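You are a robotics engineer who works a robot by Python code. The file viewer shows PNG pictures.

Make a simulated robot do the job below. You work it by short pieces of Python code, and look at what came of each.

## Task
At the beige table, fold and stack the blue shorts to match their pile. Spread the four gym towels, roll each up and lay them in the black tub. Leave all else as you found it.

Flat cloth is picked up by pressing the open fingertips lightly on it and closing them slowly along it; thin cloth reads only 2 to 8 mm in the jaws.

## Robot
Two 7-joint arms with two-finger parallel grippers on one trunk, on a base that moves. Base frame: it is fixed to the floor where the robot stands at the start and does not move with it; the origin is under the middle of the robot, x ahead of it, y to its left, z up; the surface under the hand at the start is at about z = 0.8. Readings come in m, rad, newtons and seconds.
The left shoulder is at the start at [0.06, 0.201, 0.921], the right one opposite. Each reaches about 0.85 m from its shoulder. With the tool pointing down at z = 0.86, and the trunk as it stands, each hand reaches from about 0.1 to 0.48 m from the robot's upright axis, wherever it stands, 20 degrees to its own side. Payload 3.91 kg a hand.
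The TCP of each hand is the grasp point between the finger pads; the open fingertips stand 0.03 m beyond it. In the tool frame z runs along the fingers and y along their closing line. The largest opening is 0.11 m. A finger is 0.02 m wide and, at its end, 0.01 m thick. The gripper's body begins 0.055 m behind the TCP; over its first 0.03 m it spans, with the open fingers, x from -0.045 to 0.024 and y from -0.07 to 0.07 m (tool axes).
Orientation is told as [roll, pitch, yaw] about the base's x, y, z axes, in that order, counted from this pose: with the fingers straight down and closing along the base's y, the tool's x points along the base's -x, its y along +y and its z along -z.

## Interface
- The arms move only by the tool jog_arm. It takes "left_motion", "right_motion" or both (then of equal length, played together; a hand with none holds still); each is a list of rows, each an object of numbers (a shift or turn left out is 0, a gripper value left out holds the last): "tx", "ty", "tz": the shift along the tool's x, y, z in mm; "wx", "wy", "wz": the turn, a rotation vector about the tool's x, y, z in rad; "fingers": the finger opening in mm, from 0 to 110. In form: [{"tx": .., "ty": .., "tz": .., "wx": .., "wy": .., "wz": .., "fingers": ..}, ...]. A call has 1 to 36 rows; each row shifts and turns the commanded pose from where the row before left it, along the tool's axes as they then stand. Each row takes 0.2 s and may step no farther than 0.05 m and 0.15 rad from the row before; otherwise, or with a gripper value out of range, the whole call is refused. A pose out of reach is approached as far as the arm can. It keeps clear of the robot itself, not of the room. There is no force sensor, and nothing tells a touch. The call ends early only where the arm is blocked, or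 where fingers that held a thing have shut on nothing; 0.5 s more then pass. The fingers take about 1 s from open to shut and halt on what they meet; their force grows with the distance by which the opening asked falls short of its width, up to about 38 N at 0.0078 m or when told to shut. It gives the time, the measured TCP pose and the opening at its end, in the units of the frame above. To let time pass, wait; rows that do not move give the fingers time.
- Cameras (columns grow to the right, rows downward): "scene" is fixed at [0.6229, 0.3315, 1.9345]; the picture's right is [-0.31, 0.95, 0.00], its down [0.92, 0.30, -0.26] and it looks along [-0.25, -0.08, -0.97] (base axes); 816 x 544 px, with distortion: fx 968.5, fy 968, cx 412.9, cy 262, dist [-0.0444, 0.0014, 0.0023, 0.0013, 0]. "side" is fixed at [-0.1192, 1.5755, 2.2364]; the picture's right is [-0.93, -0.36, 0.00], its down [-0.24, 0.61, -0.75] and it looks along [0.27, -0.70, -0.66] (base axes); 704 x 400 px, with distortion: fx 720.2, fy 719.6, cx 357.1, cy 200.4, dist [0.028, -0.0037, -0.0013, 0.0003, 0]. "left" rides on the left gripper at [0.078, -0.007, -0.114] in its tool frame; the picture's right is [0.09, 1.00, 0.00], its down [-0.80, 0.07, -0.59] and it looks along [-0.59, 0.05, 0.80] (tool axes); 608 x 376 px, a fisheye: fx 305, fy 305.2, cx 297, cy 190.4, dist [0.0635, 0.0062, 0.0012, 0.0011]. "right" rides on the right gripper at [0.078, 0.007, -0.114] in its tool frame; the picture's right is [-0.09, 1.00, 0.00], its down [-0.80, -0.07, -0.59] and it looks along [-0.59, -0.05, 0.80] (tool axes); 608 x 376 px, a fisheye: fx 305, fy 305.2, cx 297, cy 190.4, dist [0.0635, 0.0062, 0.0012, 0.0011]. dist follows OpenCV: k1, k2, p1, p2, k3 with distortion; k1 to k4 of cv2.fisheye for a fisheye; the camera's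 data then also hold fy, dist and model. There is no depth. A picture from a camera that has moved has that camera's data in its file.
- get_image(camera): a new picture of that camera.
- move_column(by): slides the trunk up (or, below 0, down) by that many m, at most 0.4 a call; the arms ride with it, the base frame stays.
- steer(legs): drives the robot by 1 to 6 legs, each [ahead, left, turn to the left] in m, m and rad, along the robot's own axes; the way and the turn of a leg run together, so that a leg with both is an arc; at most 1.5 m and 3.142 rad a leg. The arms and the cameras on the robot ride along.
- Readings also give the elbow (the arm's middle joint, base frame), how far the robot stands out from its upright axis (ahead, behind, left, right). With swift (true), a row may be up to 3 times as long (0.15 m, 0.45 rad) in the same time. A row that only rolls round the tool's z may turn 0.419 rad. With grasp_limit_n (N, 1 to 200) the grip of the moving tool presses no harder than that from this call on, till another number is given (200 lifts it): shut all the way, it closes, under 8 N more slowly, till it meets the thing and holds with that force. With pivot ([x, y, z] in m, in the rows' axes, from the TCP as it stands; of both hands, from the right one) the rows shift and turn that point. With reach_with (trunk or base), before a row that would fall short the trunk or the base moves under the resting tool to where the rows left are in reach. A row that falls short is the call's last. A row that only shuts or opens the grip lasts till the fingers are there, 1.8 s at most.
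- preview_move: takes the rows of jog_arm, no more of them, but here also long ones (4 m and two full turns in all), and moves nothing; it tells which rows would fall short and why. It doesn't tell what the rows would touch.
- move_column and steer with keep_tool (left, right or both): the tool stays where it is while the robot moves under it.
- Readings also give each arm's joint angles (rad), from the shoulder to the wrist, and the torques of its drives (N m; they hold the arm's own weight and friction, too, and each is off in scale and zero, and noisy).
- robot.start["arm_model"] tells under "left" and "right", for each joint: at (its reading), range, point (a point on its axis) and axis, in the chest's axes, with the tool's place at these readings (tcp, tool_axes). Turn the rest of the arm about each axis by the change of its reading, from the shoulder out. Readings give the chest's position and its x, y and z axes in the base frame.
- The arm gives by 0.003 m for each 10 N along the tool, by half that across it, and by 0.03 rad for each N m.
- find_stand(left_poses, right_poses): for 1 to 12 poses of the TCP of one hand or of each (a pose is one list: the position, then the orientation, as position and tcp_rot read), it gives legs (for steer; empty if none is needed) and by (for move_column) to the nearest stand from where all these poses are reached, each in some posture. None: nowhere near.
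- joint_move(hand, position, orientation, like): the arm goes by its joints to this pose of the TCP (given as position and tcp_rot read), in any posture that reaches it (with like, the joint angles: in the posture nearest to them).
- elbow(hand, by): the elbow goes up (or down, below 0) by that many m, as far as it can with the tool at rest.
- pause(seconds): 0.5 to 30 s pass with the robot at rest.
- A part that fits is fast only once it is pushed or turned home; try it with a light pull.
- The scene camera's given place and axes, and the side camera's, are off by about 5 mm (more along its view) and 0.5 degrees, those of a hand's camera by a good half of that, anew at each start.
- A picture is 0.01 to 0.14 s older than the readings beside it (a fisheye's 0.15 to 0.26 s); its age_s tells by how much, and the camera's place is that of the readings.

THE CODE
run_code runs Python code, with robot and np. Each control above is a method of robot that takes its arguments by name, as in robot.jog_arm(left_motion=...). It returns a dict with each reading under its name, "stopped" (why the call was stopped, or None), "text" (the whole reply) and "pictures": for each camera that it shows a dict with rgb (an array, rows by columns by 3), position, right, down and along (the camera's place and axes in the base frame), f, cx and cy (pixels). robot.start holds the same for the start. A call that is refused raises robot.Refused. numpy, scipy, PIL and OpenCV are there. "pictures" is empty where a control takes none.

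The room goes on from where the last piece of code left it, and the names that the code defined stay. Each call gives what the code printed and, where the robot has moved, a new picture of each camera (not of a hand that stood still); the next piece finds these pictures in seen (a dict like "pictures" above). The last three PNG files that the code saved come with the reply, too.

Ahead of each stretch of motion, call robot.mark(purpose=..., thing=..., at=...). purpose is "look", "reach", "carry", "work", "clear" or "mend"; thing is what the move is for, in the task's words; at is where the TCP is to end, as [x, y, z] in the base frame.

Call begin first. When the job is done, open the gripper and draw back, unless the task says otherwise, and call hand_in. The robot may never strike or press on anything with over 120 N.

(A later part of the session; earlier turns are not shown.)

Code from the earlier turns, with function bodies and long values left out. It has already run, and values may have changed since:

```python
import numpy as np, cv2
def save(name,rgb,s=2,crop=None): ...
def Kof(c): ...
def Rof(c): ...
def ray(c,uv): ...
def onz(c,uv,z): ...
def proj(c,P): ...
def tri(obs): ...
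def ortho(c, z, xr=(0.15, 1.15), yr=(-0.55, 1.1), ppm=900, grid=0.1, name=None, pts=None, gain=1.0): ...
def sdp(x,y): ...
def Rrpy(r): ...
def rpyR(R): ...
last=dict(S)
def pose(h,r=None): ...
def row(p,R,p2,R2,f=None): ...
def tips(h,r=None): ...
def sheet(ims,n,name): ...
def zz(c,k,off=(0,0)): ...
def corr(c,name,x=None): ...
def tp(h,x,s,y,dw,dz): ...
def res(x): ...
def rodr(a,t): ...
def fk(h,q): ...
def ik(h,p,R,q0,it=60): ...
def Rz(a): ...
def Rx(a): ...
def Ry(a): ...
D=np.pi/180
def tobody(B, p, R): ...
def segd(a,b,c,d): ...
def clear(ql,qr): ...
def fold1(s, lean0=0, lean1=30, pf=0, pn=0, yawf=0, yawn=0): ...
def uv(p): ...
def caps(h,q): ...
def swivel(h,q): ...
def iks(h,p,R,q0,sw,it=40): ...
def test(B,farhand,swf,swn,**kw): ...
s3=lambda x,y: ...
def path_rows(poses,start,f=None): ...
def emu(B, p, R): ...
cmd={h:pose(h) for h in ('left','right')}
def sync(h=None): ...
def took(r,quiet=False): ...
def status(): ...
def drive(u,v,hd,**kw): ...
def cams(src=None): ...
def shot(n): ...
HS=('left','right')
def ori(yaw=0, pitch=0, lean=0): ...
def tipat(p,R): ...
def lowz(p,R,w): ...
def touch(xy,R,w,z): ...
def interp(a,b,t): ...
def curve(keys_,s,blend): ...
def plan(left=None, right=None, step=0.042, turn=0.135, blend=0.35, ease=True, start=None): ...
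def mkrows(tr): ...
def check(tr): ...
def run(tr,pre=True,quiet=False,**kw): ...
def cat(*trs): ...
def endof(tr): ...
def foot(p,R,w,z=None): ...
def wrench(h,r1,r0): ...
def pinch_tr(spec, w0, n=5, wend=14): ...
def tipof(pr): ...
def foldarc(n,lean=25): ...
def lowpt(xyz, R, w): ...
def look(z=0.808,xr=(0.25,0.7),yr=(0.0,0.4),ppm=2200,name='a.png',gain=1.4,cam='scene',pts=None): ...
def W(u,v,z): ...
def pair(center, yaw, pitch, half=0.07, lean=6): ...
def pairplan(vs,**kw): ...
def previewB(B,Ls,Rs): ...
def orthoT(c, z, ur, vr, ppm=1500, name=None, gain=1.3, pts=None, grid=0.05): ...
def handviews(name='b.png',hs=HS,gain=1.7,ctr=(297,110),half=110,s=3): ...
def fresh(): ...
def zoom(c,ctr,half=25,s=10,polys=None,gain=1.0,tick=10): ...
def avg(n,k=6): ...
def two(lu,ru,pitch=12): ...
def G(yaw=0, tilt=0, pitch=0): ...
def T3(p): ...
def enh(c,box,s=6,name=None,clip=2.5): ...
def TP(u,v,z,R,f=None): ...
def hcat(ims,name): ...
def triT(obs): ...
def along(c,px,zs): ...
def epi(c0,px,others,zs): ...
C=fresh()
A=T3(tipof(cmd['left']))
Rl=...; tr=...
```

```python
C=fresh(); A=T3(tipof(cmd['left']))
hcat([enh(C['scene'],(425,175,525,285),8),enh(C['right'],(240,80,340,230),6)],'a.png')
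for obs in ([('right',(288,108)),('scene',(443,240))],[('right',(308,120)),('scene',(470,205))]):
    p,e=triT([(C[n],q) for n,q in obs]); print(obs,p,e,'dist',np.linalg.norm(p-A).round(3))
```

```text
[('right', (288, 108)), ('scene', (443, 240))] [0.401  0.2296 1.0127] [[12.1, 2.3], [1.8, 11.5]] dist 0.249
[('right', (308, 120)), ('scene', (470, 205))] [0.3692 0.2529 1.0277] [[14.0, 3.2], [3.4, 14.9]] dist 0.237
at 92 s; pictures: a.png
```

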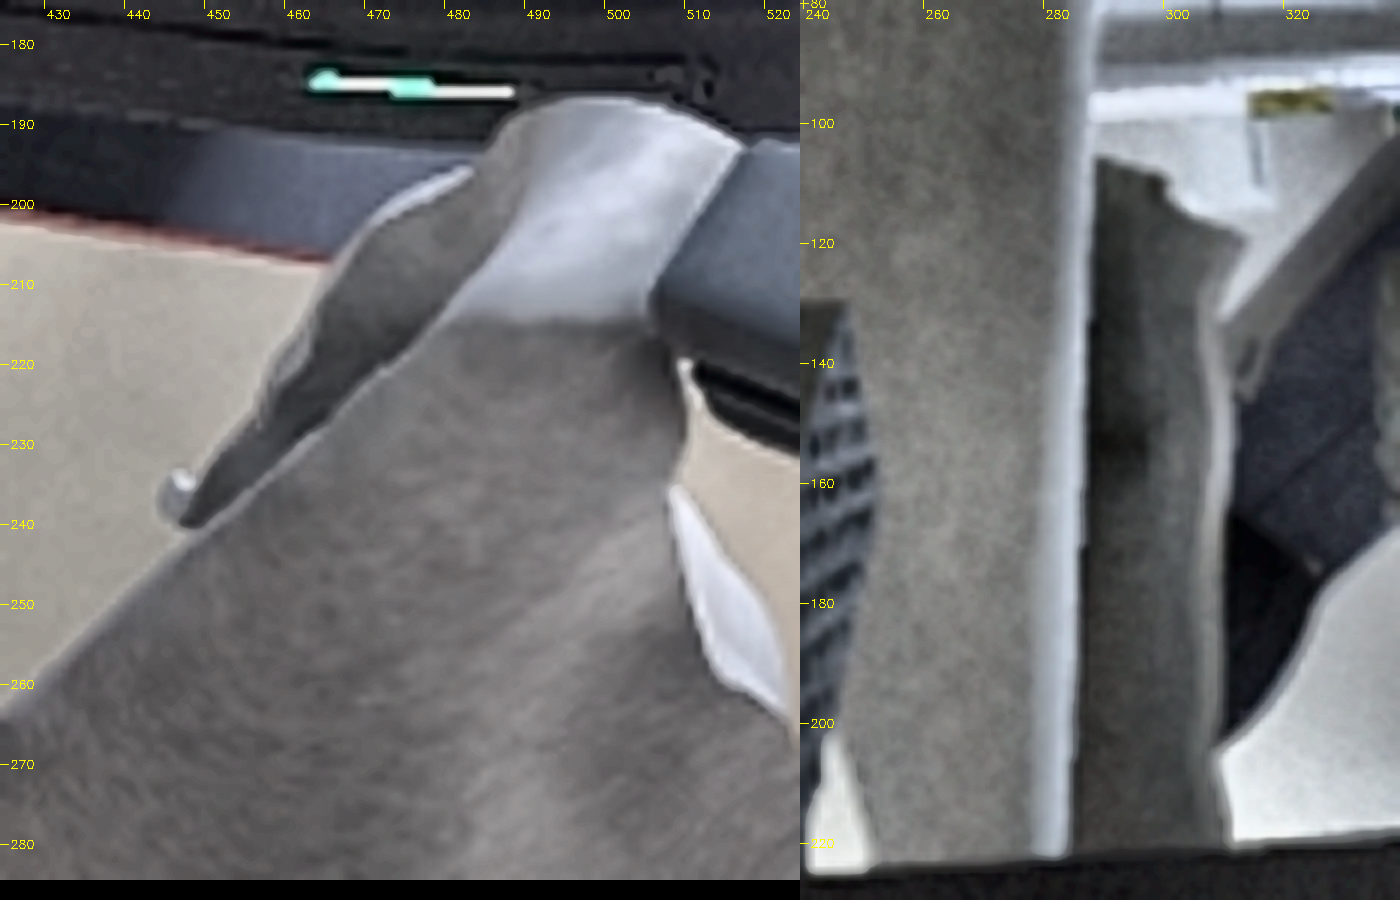

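```python
p,e=triT([(C['right'],(311.5,119)),(C['scene'],(446,236))]); print(p,e,np.linalg.norm(p-A)); Bc=p
for px in ((457,226),(463,213),(470,202),(482,195)):
    epi(C['scene'],px,('right',),(1.0,1.03,1.06,1.1)); print()
print('lobe')
for px in ((430,260),(440,250),(455,236),(470,222),(410,285)):
    epi(C['scene'],px,('right',),(0.93,0.97,1.01,1.05)); print()
print(T3(C['right']['position']))
```

```text
[0.3891 0.2291 1.0221] [[1.3, 0.3], [0.3, 1.3]] 0.24188019761857305
1.00 [0.369 0.238 1.   ] d=0.266 {'right': [326.0, 96.0]}
1.03 [0.379 0.238 1.03 ] d=0.235 {'right': [320.0, 126.0]}
1.06 [0.388 0.238 1.06 ] d=0.204 {'right': [313.0, 157.0]}
1.10 [0.401 0.237 1.1  ] d=0.163 {'right': [305.0, 198.0]}

1.00 [0.354 0.242 1.   ] d=0.269 {'right': [337.0, 95.0]}
1.03 [0.364 0.242 1.03 ] d=0.237 {'right': [331.0, 125.0]}
1.06 [0.374 0.242 1.06 ] d=0.206 {'right': [324.0, 155.0]}
1.10 [0.388 0.241 1.1  ] d=0.165 {'right': [315.0, 195.0]}

1.00 [0.342 0.248 1.   ] d=0.272 {'right': [346.0, 95.0]}
1.03 [0.352 0.247 1.03 ] d=0.240 {'right': [339.0, 124.0]}
1.06 [0.362 0.247 1.06 ] d=0.209 {'right': [332.0, 153.0]}
1.10 [0.376 0.246 1.1  ] d=0.167 {'right': [323.0, 192.0]}

1.00 [0.332 0.259 1.   ] d=0.274 {'right': [348.0, 96.0]}
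1.03 [0.343 0.258 1.03 ] d=0.242 {'right': [342.0, 123.0]}
1.06 [0.354 0.257 1.06 ] d=0.211 {'right': [335.0, 152.0]}
1.10 [0.368 0.256 1.1  ] d=0.169 {'right': [327.0, 189.0]}

lobe
0.93 [0.389 0.215 0.93 ] d=0.334 {'right': [310.0, 19.0]}
0.97 [0.4   0.216 0.97 ] d=0.294 {'right': [302.0, 62.0]}
1.01 [0.411 0.216 1.01 ] d=0.254 {'right': [294.0, 108.0]}
1.05 [0.422 0.217 1.05 ] d=0.215 {'right': [286.0, 154.0]}

0.93 [0.376 0.224 0.93 ] d=0.334 {'right': [319.0, 22.0]}
0.97 [0.388 0.224 0.97 ] d=0.293 {'right': [311.0, 64.0]}
1.01 [0.399 0.225 1.01 ] d=0.253 {'right': [303.0, 107.0]}
1.05 [0.411 0.225 1.05 ] d=0.213 {'right': [295.0, 151.0]}

0.93 [0.358 0.238 0.93 ] d=0.336 {'right': [330.0, 27.0]}
0.97 [0.37  0.238 0.97 ] d=0.294 {'right': [322.0, 66.0]}
1.01 [0.383 0.237 1.01 ] d=0.253 {'right': [314.0, 106.0]}
1.05 [0.395 0.237 1.05 ] d=0.212 {'right': [306.0, 148.0]}

0.93 [0.34  0.252 0.93 ] d=0.338 {'right': [340.0, 31.0]}
0.97 [0.353 0.251 0.97 ] d=0.297 {'right': [332.0, 68.0]}
1.01 [0.366 0.25  1.01 ] d=0.255 {'right': [324.0, 106.0]}
1.05 [0.379 0.249 1.05 ] d=0.213 {'right': [316.0, 146.0]}

0.93 [0.419 0.198 0.93 ] d=0.335 {'right': [283.0, 12.0]}
0.97 [0.429 0.199 0.97 ] d=0.296 {'right': [275.0, 60.0]}
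1.01 [0.439 0.201 1.01 ] d=0.258 {'right': [268.0, 110.0]}
1.05 [0.449 0.202 1.05 ] d=0.220 {'right': [261.0, 160.0]}

[ 0.5015 -0.042   1.0152]
at 92 s; pictures: none, as the robot has not moved
```

```python
Rr=G(110,72,0); Bw=W(*Bc)
tipB=Bw+Rr[:,2]*0.024+Rr[:,1]*0.016+np.array([0,0,0.010])
print(T3(tipB))
tr=plan(right=[(tipat(tipB-Rr[:,2]*0.06,Rr),Rr,44),(tipat(tipB,Rr),Rr)],step=[0.03,0.016],blend=0.25)
robot.mark(purpose='reach',thing='white gym towel',at=list(map(float,tr['right'][-1][0])))
r=run(tr)
C=fresh(); hcat([enh(C['scene'],(390,175,525,300),6),enh(C['right'],(220,70,380,230),5)],'a.png')
```

```text
[0.3663 0.2451 1.0247]
t=94.6 base [0.0091, 0.2006, 0.161] chest z 0.9207
  left [0.3885 0.3686 1.2697] err mm [ 0.4 -0.2 -0.3] rot err [-0.004  0.001  0.002] grip 0.0024 elbow [0.214, 0.574, 1.155] tq [-6.64, -19.32, 3.23, -2.17, 0.85, -0.48, -0.06]
  right [0.3379 0.2739 1.0336] err mm [ 0.7 -0.5 -0.4] rot err [-0.001  0.003  0.005] grip 0.0441 elbow [0.222, -0.094, 1.217] tq [-3.42, -8.84, 5.13, -4.55, 1.46, 0.45, 0.09]
at 95 s; pictures: scene, right, side, a.png
```

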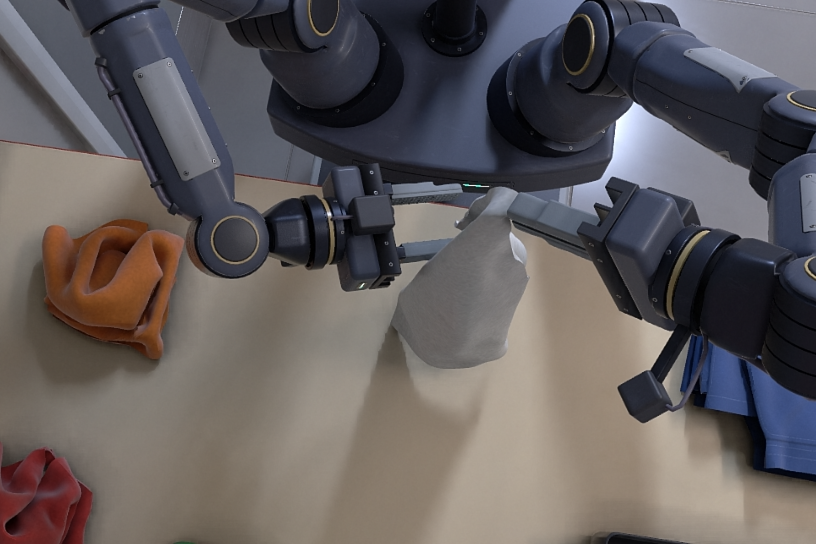

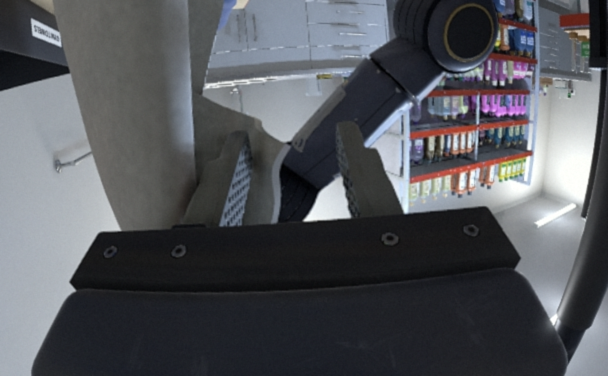

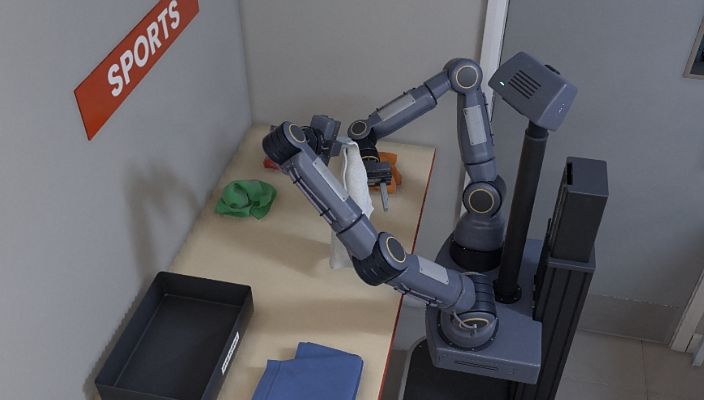

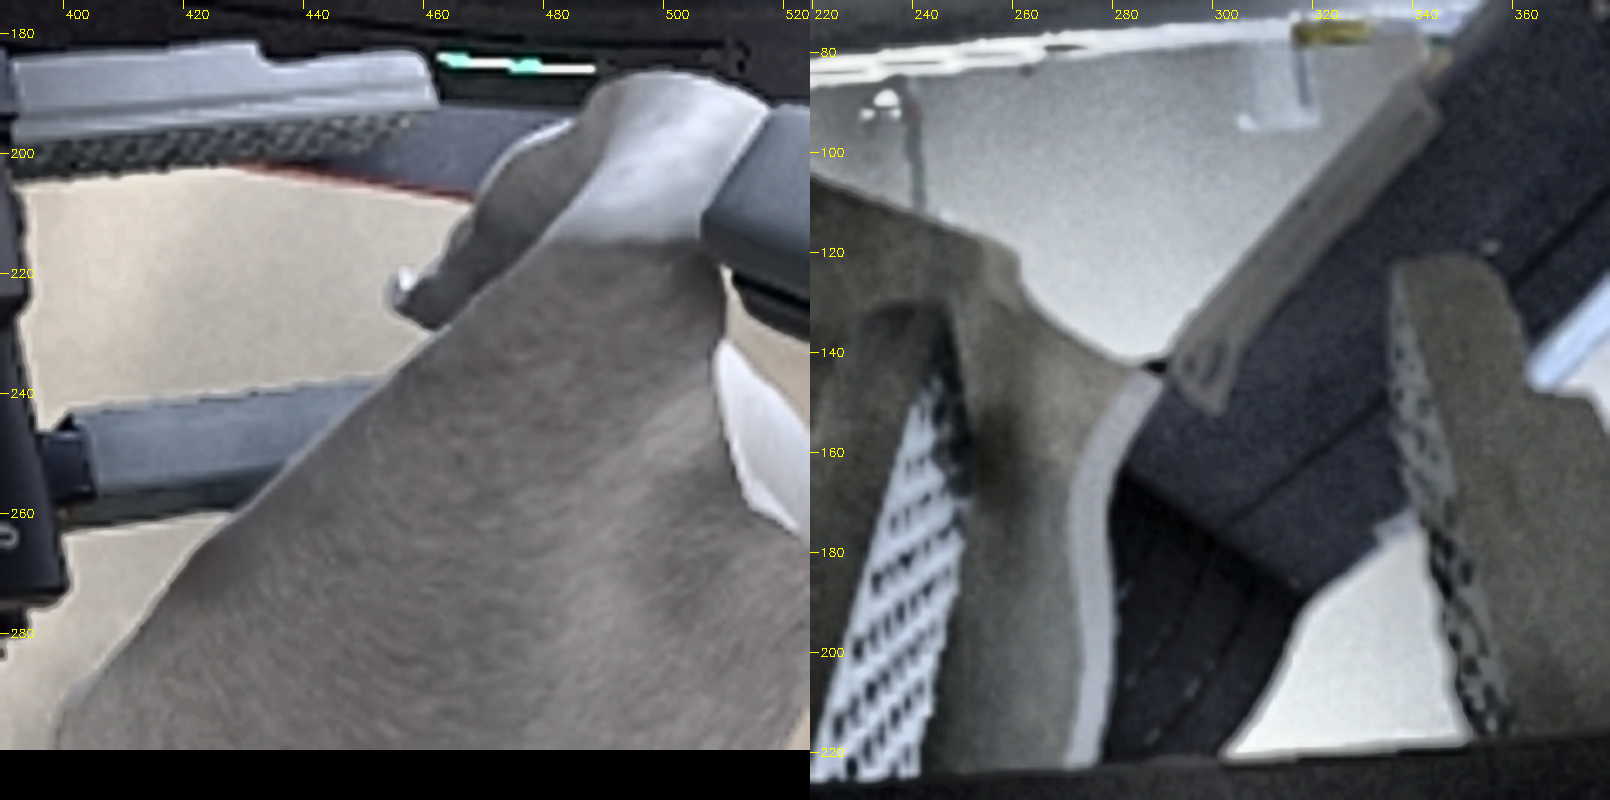

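```python
p,e=triT([(C['right'],(290,145)),(C['scene'],(456,222))]); print(p,e)
Rr=G(76,74,0); Bm=(W(*Bc)+W(*p))/2
tipB=Bm+Rr[:,2]*0.024-Rr[:,1]*0.004+np.array([0,0,0.010])
tr=plan(right=[(tipat(tipB-Rr[:,2]*0.016,Rr),Rr),(tipat(tipB,Rr),Rr)],step=[0.02,0.01],turn=0.12,blend=0.3)
r=run(tr)
C=fresh(); hcat([enh(C['scene'],(390,150,525,275),6),enh(C['right'],(220,70,380,230),5)],'a.png')
```

```text
[0.372  0.2361 1.0242] [[-1.4, -0.3], [-0.1, -0.7]]
t=96.8 base [0.0091, 0.2006, 0.161] chest z 0.9207
  left [0.3885 0.3686 1.2696] err mm [ 0.4 -0.2 -0.4] rot err [-0.003  0.003  0.002] grip 0.0024 elbow [0.215, 0.574, 1.155] tq [-6.25, -19.72, 3.49, -1.87, 0.84, -0.48, -0.05]
  right [0.3434 0.2828 1.0342] err mm [ 0.4 -0.4 -0.6] rot err [-0.002 -0.    -0.   ] grip 0.0441 elbow [0.124, -0.103, 1.238] tq [-1.83, -4.56, 3.24, -5.1, 0.99, 0.56, 0.04]
at 98 s; pictures: scene, right, side, a.png
```

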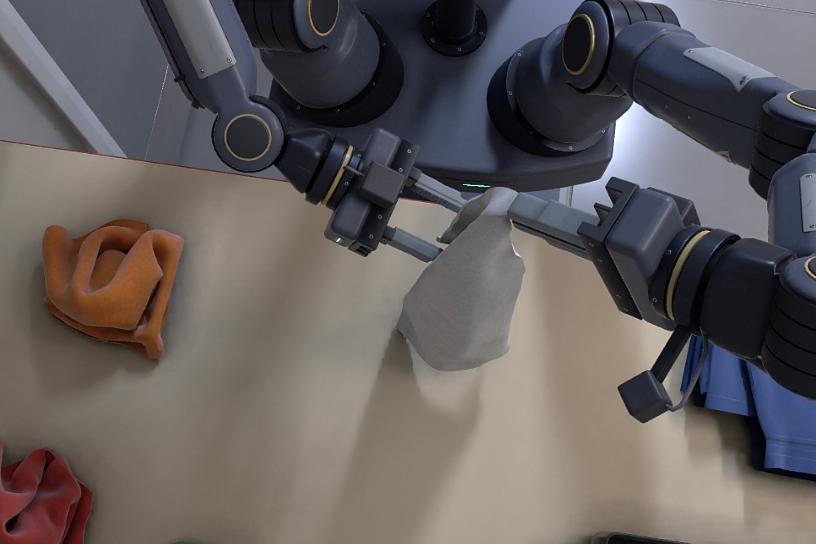

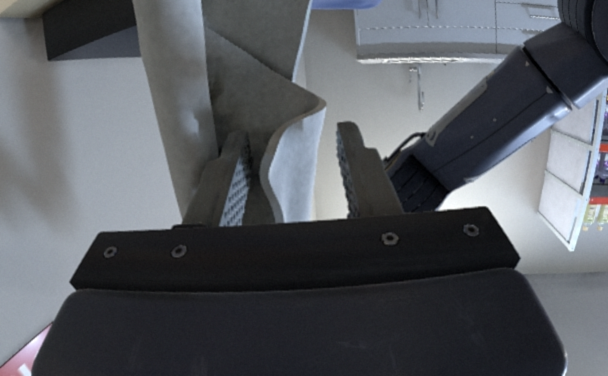

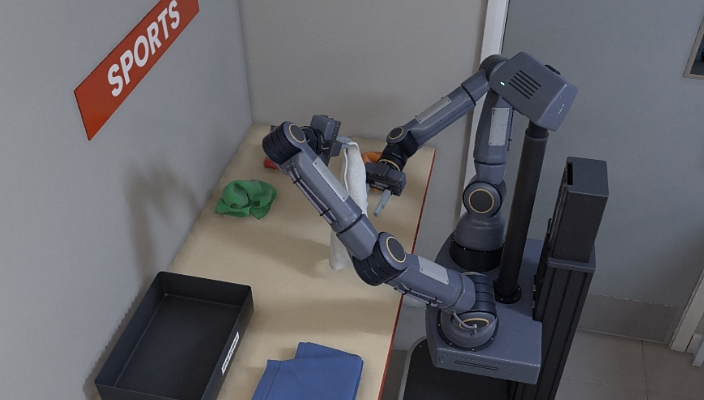

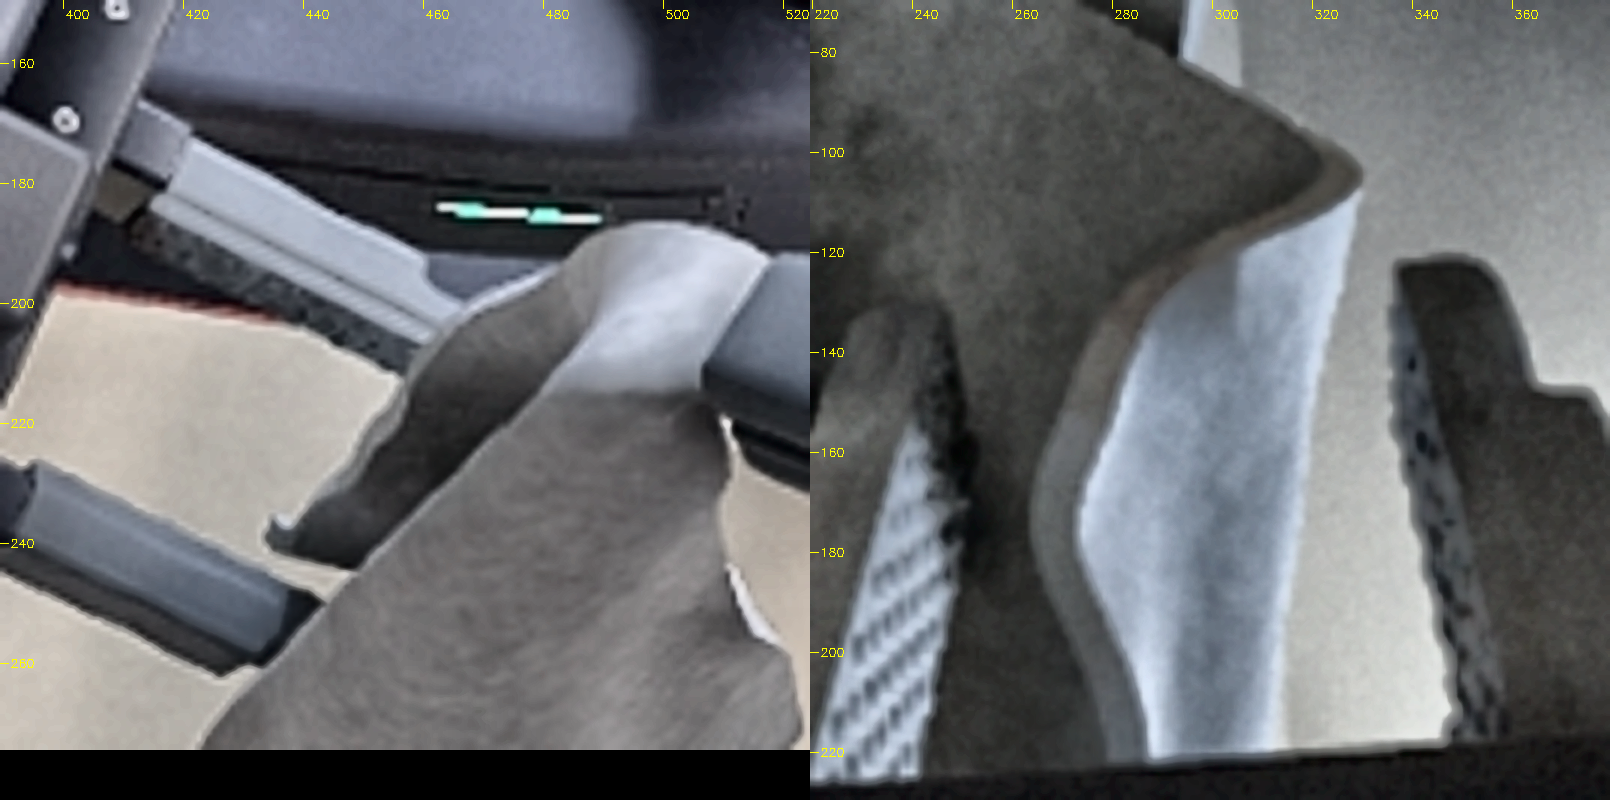

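```python
p,R=cmd['right']
robot.mark(purpose='work',thing='white gym towel',at=list(map(float,W(0.5,0.14,1.25))))
r=run({'right':[(p-R[:,2]*0.003,R,22),(p-R[:,2]*0.005,R,0),(p-R[:,2]*0.005,R,0)]},pre=False)
def gap(tr): return np.array([np.linalg.norm(tipof(a[:2])-tipof(b[:2])) for a,b in zip(tr['left'],tr['right'])])
tr=plan(left=[TP(0.46,0.32,1.255,Rz(-60*D)@G(-90,10,55)),TP(0.51,0.365,1.24,G(-90,25,45))],right=[TP(0.43,0.17,1.10,G(82,50,15)),TP(0.51,0.142,1.24,G(90,15,45))],step=0.025,turn=0.12)
print(gap(tr).round(3),check(tr))
if last['right_grip_width']>0.0012: r=run(tr)
```

```text
t=99.2 base [0.0091, 0.2006, 0.161] chest z 0.9207
  left [0.3884 0.3686 1.2697] err mm [ 0.3 -0.2 -0.3] rot err [-0.004  0.001  0.002] grip 0.0024 elbow [0.215, 0.574, 1.155] tq [-6.46, -19.07, 3.33, -2.07, 0.82, -0.49, -0.08]
  right [0.343  0.278  1.0356] err mm [ 0.5 -0.4 -0.6] rot err [-0.003  0.001  0.002] grip 0.0027 elbow [0.119, -0.104, 1.238] tq [-1.83, -4.82, 3.29, -5.26, 1.01, 0.56, 0.08]
[0.229 0.223 0.218 0.214 0.212 0.212 0.211 0.209 0.207 0.204 0.202 0.202
 0.205 0.21  0.218 0.223] every row is in reach
t=103.0 base [0.0091, 0.2006, 0.161] chest z 0.9212
  left [0.4269 0.4489 1.2593] err mm [ 1.2 -0.9  0.1] rot err [ 0.004  0.003 -0.004] grip 0.0024 elbow [0.01, 0.446, 1.256] tq [-3.05, -3.73, 0.65, -6.74, 0.57, -0.55, 0.01]
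  right [0.4626 0.2084 1.2601] err mm [ 0.1 -0.8 -0.4] rot err [0.002 0.003 0.   ] grip 0.0027 elbow [0.177, -0.082, 1.237] tq [-2.33, -6.98, 3.79, -4.74, -0.41, -1.14, 0.0]
at 103 s; pictures: scene, right, left, side
```

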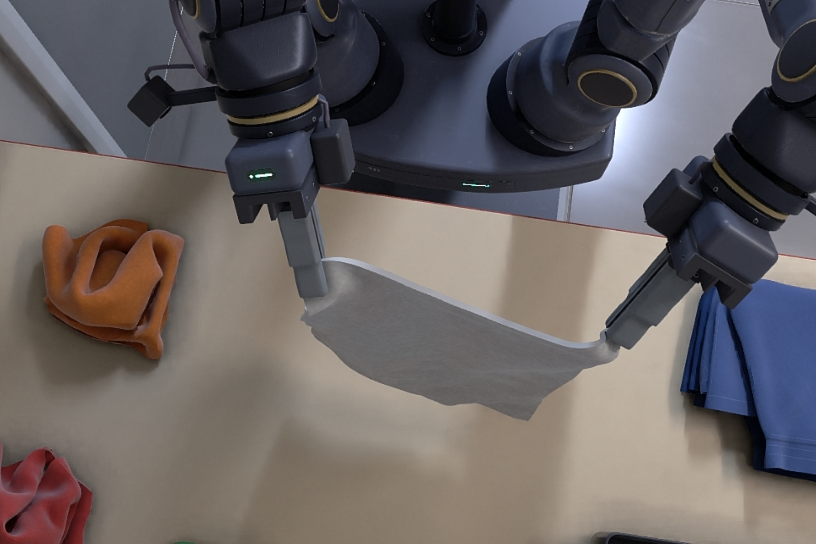

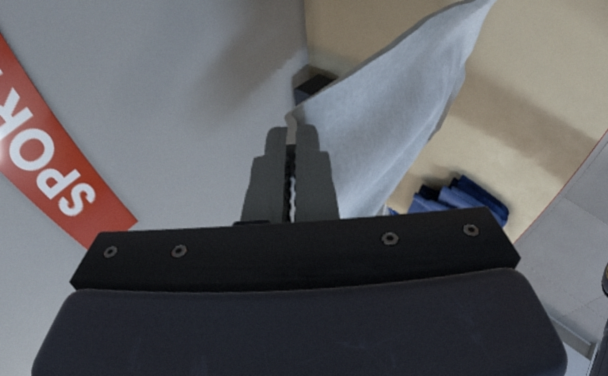

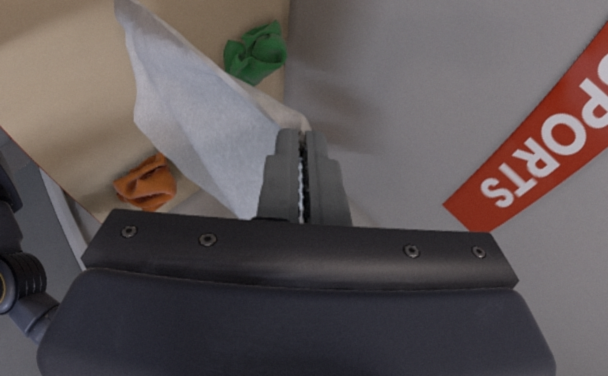

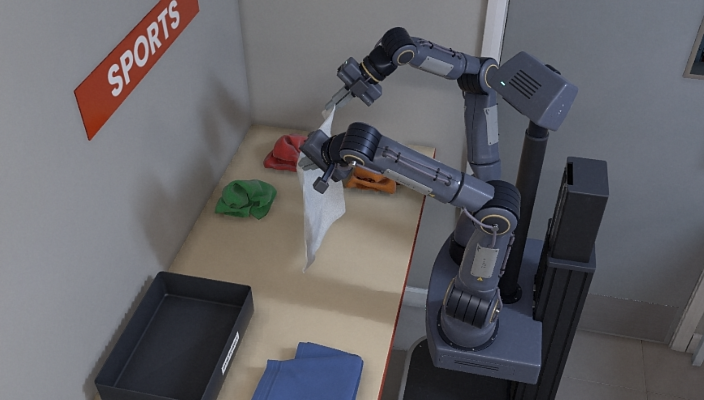

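```python
C=fresh()
hcat([enh(C['scene'],(285,240,635,430),3),enh(C['side'],(285,90,365,285),4)],'a.png')
hcat([enh(C['left'],(100,0,340,230),3),enh(C['right'],(260,0,510,230),3)],'b.png')
```

```text
at 106 s; pictures: a.png, b.png
```

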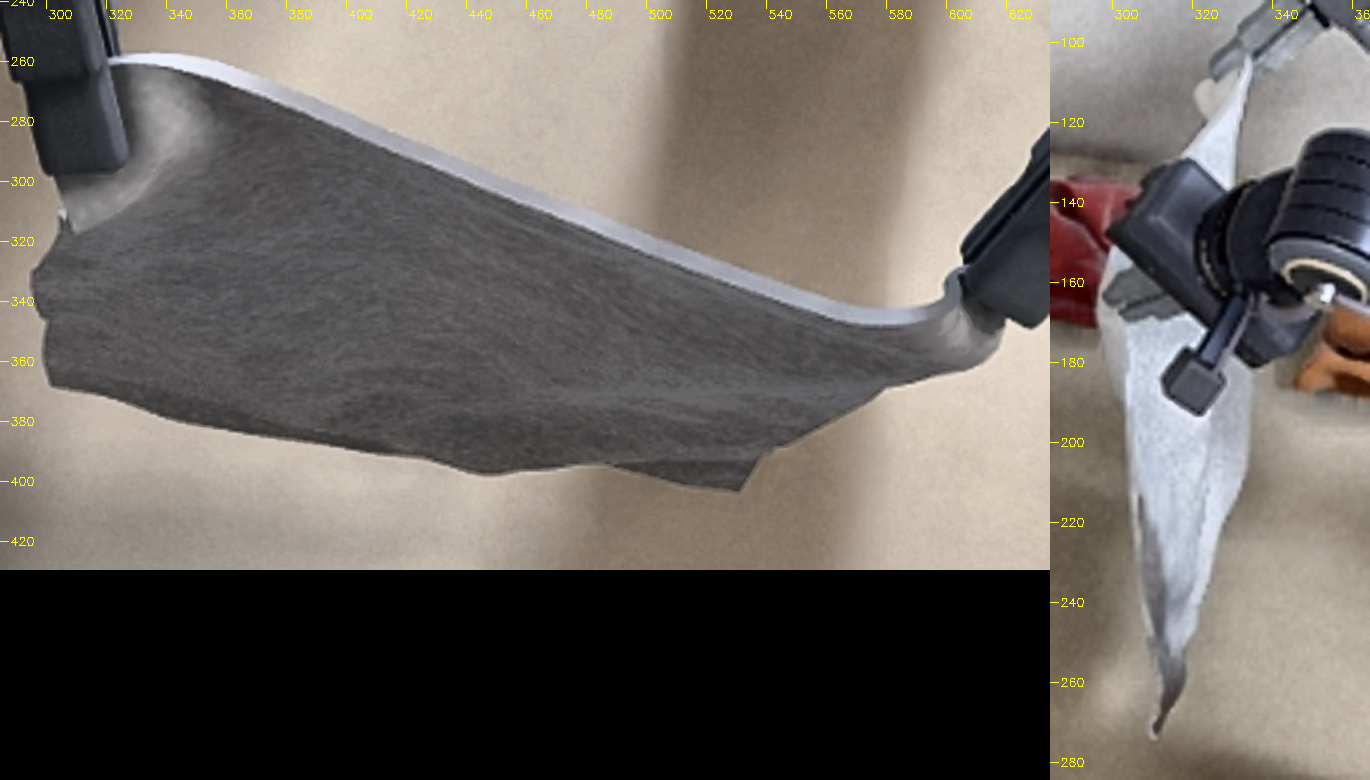

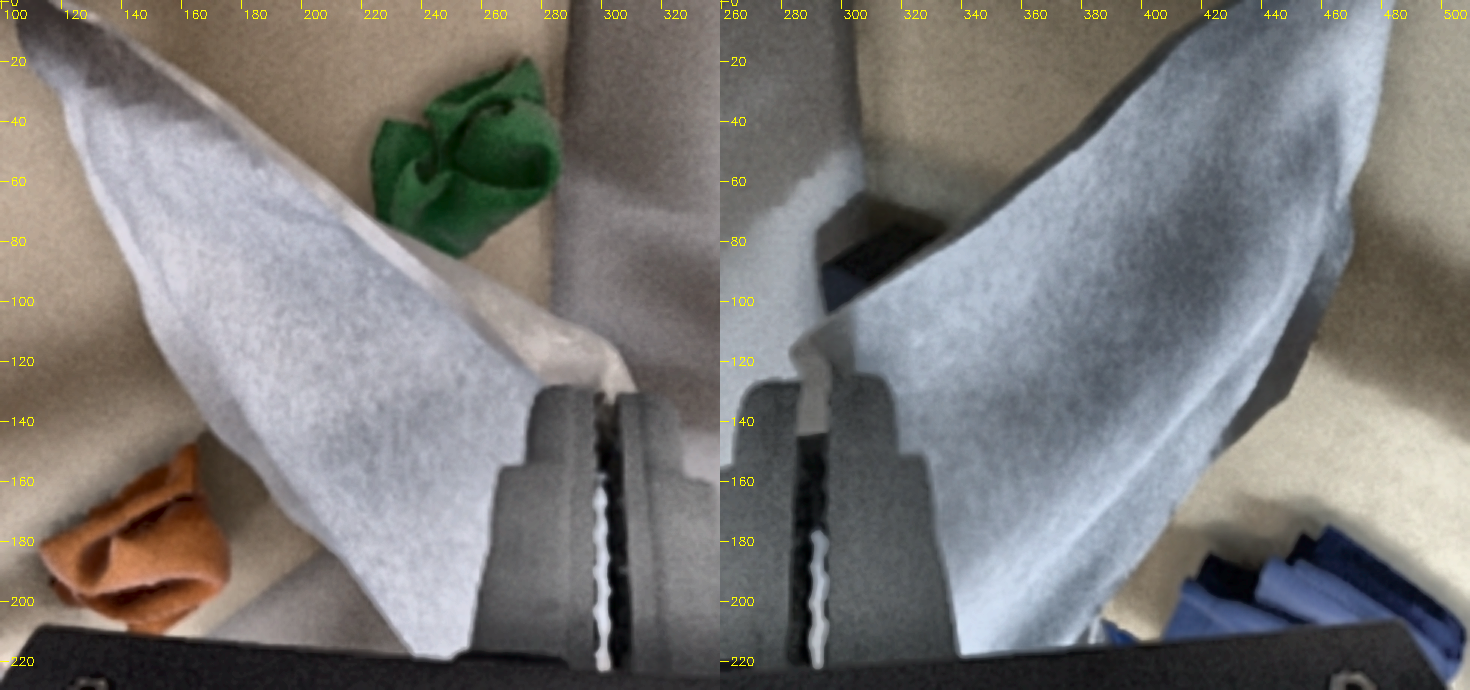

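```python
def sheetplan(vs,vc,half,dR=0.0,tl=25,trr=15,**kw):
    # vs: (u,z,pitch[,fingers]); both hands hold the short edge's corners
    L=[];Rr_=[]
    for v in vs:
        u,z,p=v[:3]; f=v[3] if len(v)>3 else None
        d=v[4] if len(v)>4 else 1.0
        L.append(TP(u,vc+half,z,G(-90,tl,p),f)); Rr_.append(TP(u+dR*d,vc-half,z,G(90,trr,p),f))
    return plan(left=L,right=Rr_,**kw)
tr=sheetplan([(0.775,1.215,65,None,0),(0.765,1.15,62,None,0.2),(0.56,0.965,50,None,0.8),(0.43,0.845,38),(0.385,0.818,32)],0.272,0.113,0.014,step=[0.035,0.02,0.035,0.035,0.02])
print(len(tr['left']),check(tr))
robot.mark(purpose='work',thing='white gym towel',at=list(map(float,tr['left'][-1][0])))
r=run(tr)
C=fresh(); orthoT(C['scene'],0.804,(0.28,0.8),(0.05,0.5),1800,'a.png'); orthoT(C['side'],0.804,(0.28,0.9),(0.05,0.5),1500,'b.png');
```

```text
28 every row is in reach
t=112.4 base [0.0091, 0.2006, 0.161] chest z 0.9208
  left [0.3048 0.4512 0.8418] err mm [1.  0.4 0.7] rot err [0.002 0.001 0.   ] grip 0.0024 elbow [-0.047, 0.621, 1.171] tq [-1.49, -8.74, 2.67, -3.26, 0.25, -0.29, 0.08]
  right [0.3554 0.209  0.8423] err mm [ 0.1 -0.4 -0.3] rot err [ 0.002 -0.003  0.001] grip 0.0027 elbow [0.199, -0.071, 1.233] tq [-2.02, -5.6, 3.45, -4.04, -0.19, -0.06, 0.03]
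at 113 s; pictures: scene, right, left, side, a.png, b.png
```

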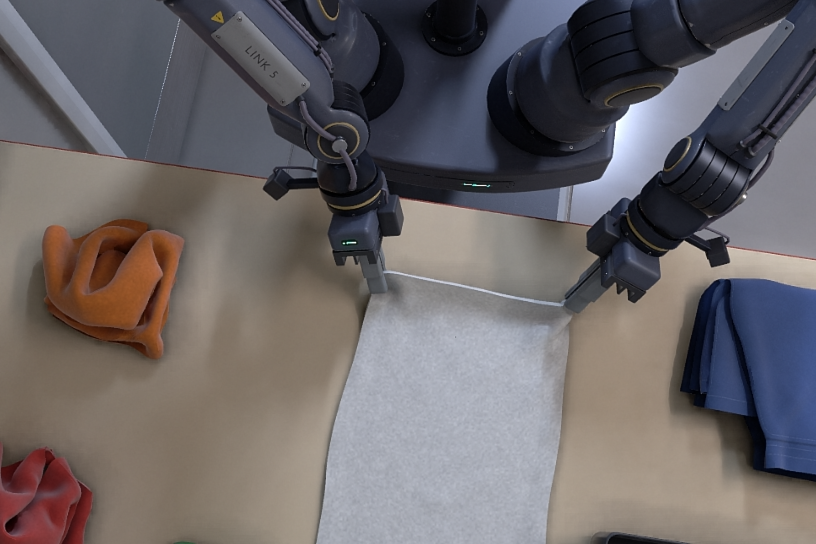

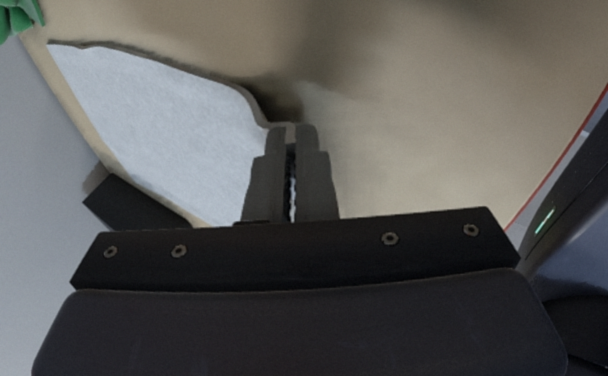

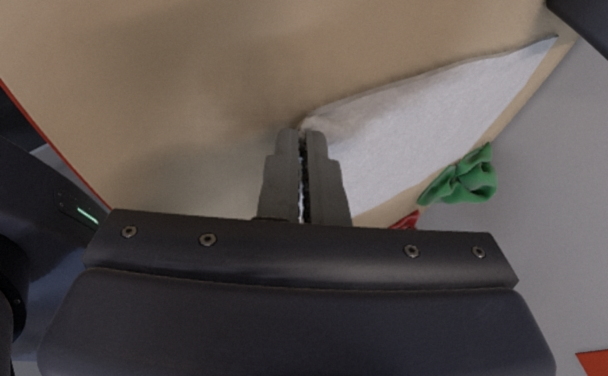

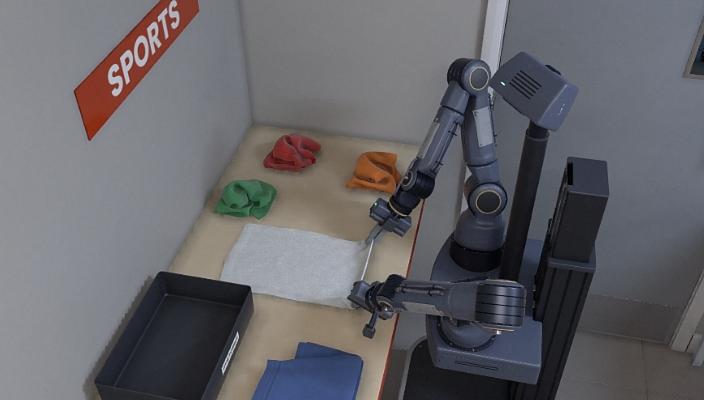

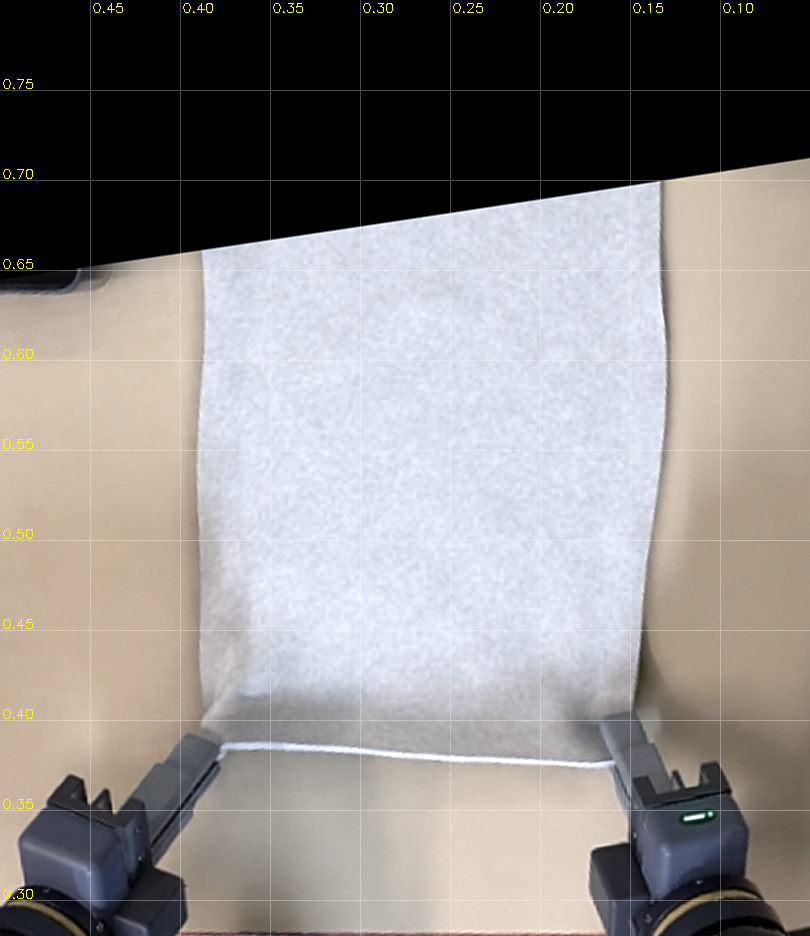

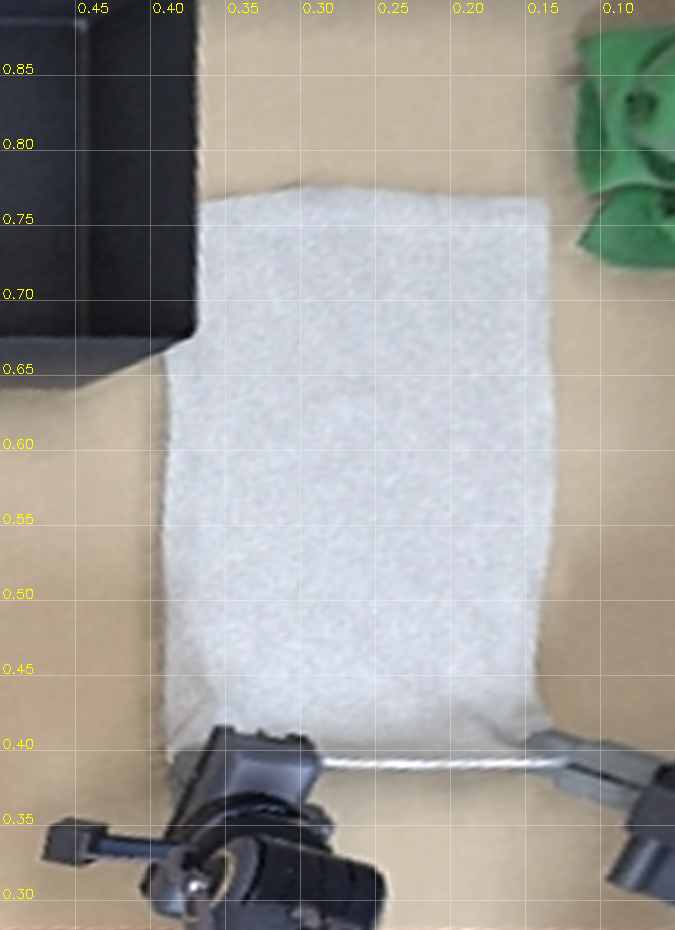

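```python
def rollpose(u,z,pitch,vc,half,lean=8,f=None):
    # both hands side by side, jaws fore and aft; (u,z) is the middle between the fingertips
    return TP(u,vc+half,z,G(-90,lean,pitch),f),TP(u,vc-half,z,G(90,lean,pitch),f)
def rollplan(vs,vc,half,lean=8,**kw):
    P=[rollpose(v[0],v[1],v[2],vc,half,lean,v[3] if len(v)>3 else None) for v in vs]
    return plan(left=[p[0] for p in P],right=[p[1] for p in P],**kw)
vc=0.263
t1=sheetplan([(0.383,0.822,32,28)],0.272,0.113,0.014)
t1=cat(t1,t1)
a=rollpose(0.36,0.875,8,vc,0.078,f=44)
t2=plan(left=[TP(0.358,0.389,0.826,G(-90,22,26)),TP(0.345,0.375,0.865,G(-90,15,15)),a[0]],right=[TP(0.362,0.156,0.826,G(90,15,26)),TP(0.345,0.165,0.865,G(90,10,15)),a[1]],step=[0.015,0.03,0.03],start=endof(t1))
robot.mark(purpose='clear',thing='white gym towel',at=list(map(float,a[0][0])))
r=run(cat(t1,t2))
C=fresh(); orthoT(C['scene'],0.804,(0.28,0.8),(0.05,0.5),1800,'a.png')
hcat([enh(C['left'],(150,0,450,230),2.5 and 3),enh(C['right'],(150,0,450,230),3)],'b.png')
```

```text
t=115.2 base [0.0091, 0.2006, 0.161] chest z 0.9213
  left [0.2979 0.3962 0.9048] err mm [ 0.4 -0.4  0.4] rot err [ 0.004 -0.001  0.001] grip 0.0444 elbow [0.008, 0.549, 1.228] tq [-2.04, -2.83, 2.25, -5.61, 0.14, -0.18, -0.02]
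  right [0.3236 0.233  0.9037] err mm [ 0.4 -1.3 -0.7] rot err [0.002 0.    0.005] grip 0.0437 elbow [0.211, -0.073, 1.229] tq [-2.68, -6.8, 4.04, -4.82, -0.06, -0.27, 0.01]
at 115 s; pictures: scene, right, left, side, a.png, b.png
```

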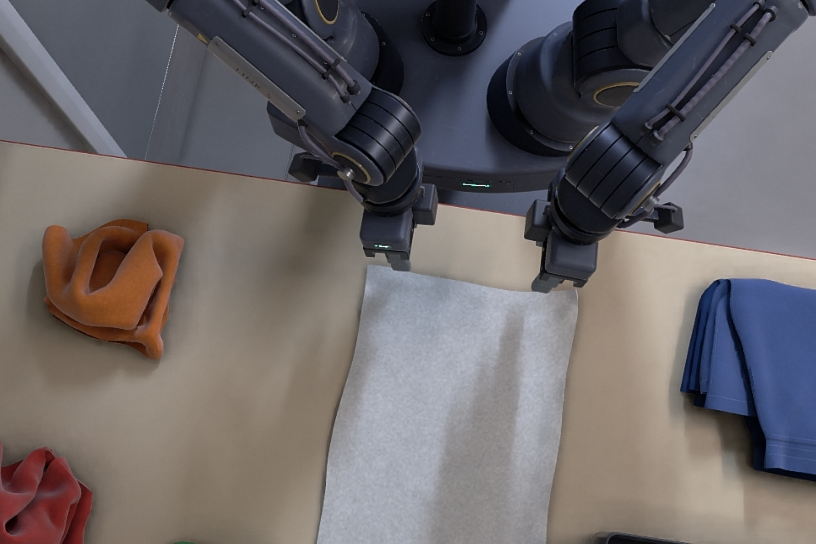

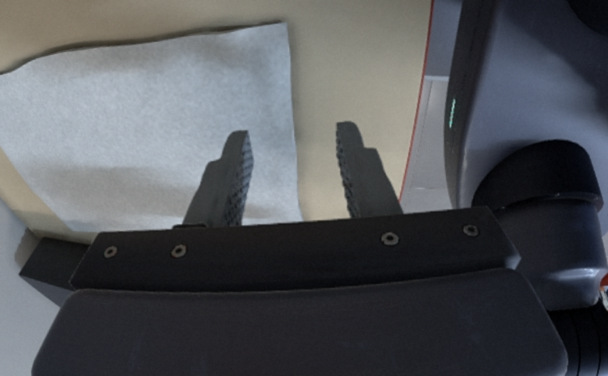

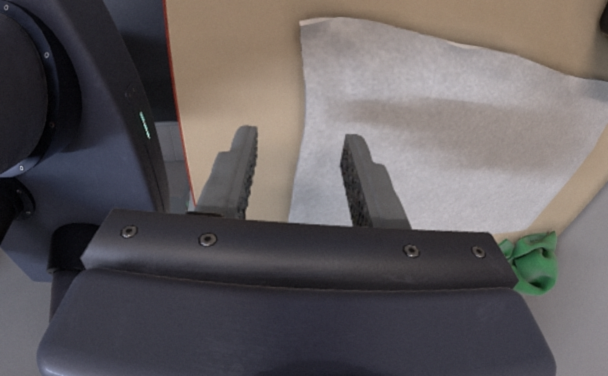

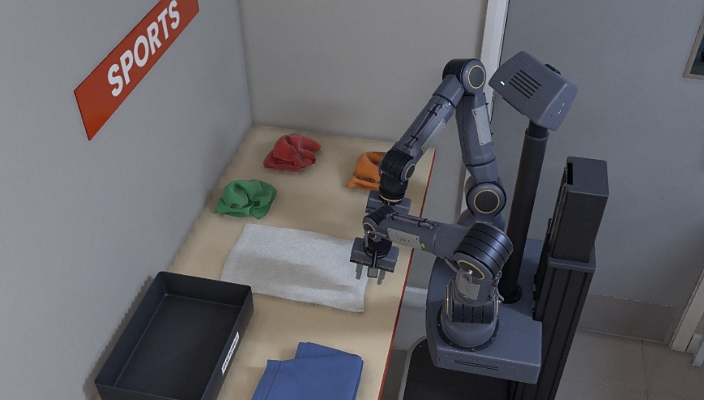

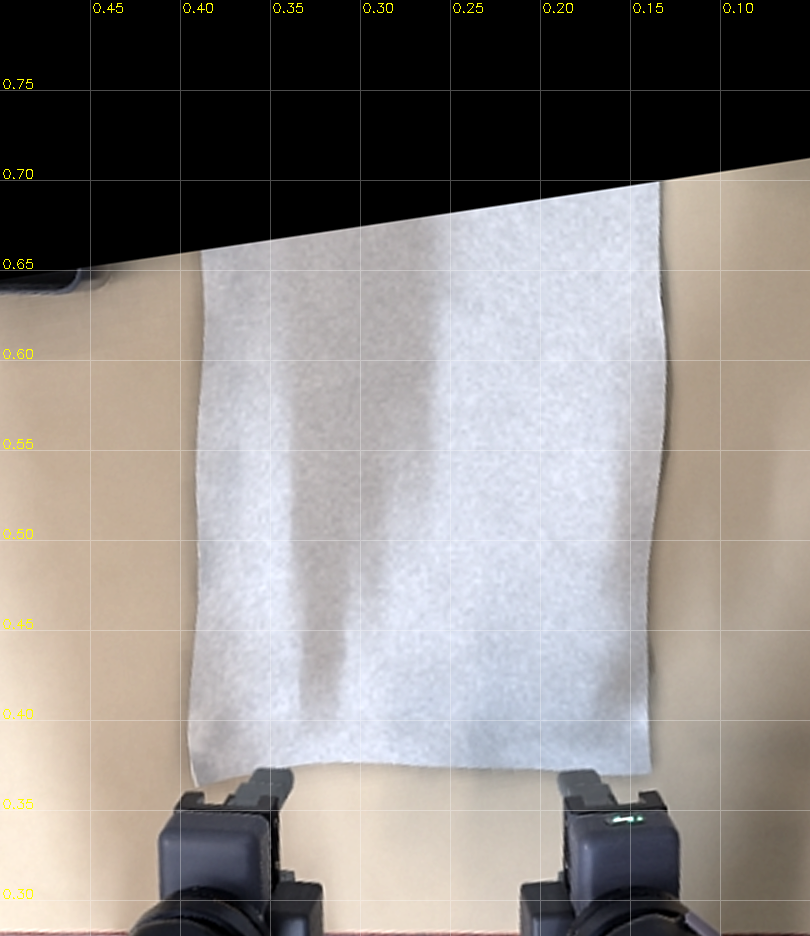

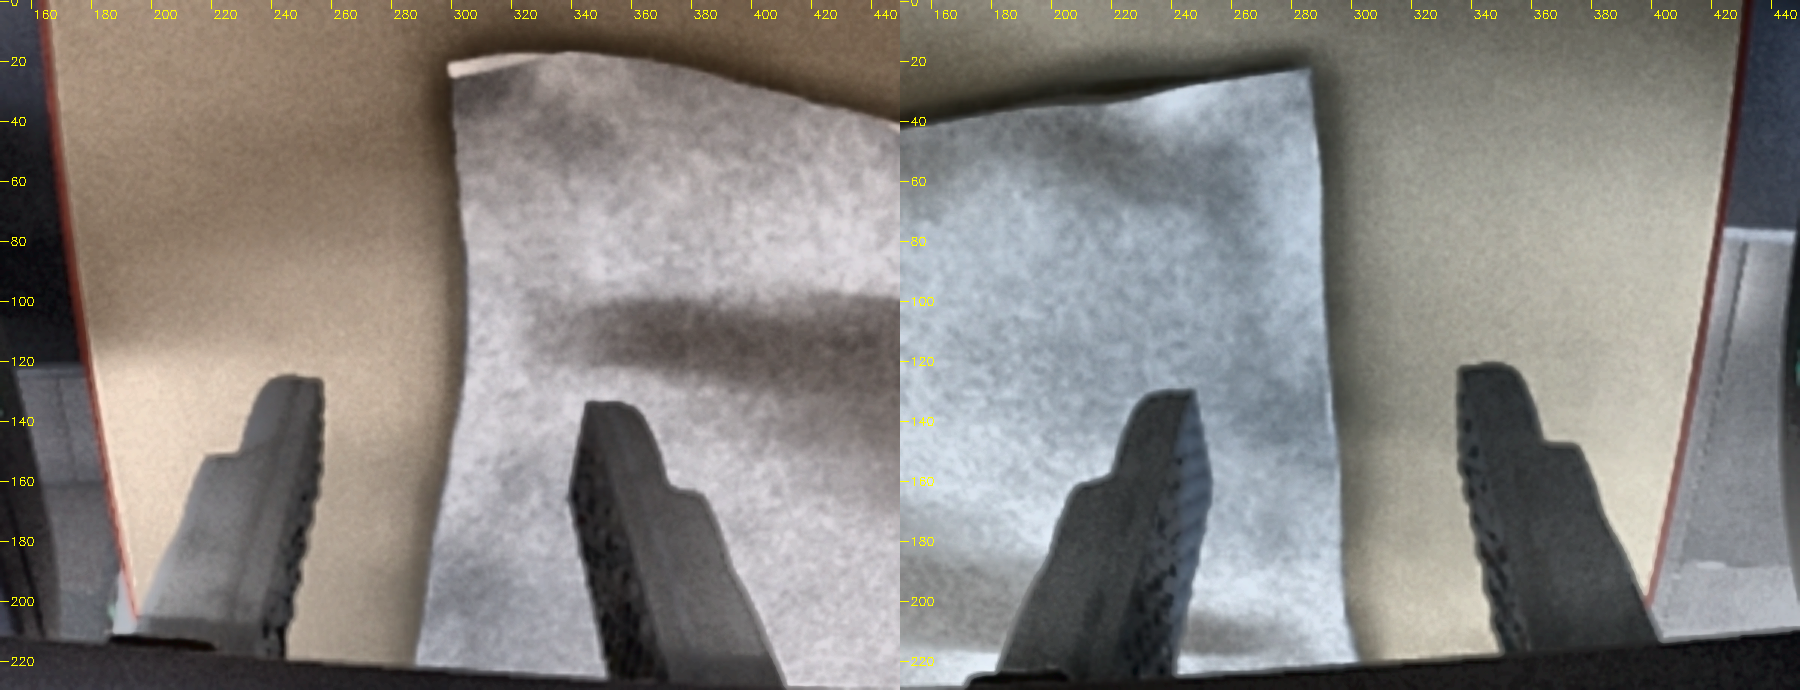

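```python
vc=0.265; half=0.078; u0=0.373
def lowpose(u,zlow,pitch,w,vc,half,lean=8):
    out=[]
    for p,R,_ in rollpose(u,0.8,pitch,vc,half,lean):
        p=p.copy(); p[2]+=zlow-lowz(p,R,w); out.append((p,R,w))
    return out
a=lowpose(u0+0.007,0.82,7,28,vc,half,5); b=lowpose(u0+0.007,0.7985,7,28,vc,half,5)
tr=plan(left=[a[0],b[0]],right=[a[1],b[1]],step=[0.03,0.01],blend=0.25)
robot.mark(purpose='reach',thing='white gym towel',at=list(map(float,b[0][0])))
free=dict(last); r=run(tr)
for h in HS: print(wrench(h,last,free),lowz(*pose(h),28))
def hv(name='b.png',box=(220,50,380,220),s=5): hcat([enh(shot(h),box,s,clip=1.5) for h in HS],name)
hv()
```

```text
t=116.7 base [0.0091, 0.2006, 0.161] chest z 0.9213
  left [0.3183 0.4007 0.8332] err mm [0.6 0.5 1.6] rot err [-0.003  0.003 -0.002] grip 0.0284 elbow [0.071, 0.429, 1.257] tq [-1.59, 2.47, 0.15, -3.76, -0.09, -0.02, 0.02]
  right [0.3435 0.2401 0.8331] err mm [ 0.6 -0.9  1.5] rot err [ 0.001 -0.004  0.005] grip 0.0274 elbow [0.269, -0.036, 1.209] tq [-2.32, -6.63, 3.56, -1.88, 0.2, -0.19, 0.04]
[ 15.9  -7.5 -27.3] 0.8001579971167403
[3.9 3.9 0.3] 0.7999354800575231
at 117 s; pictures: scene, right, left, side, b.png
```

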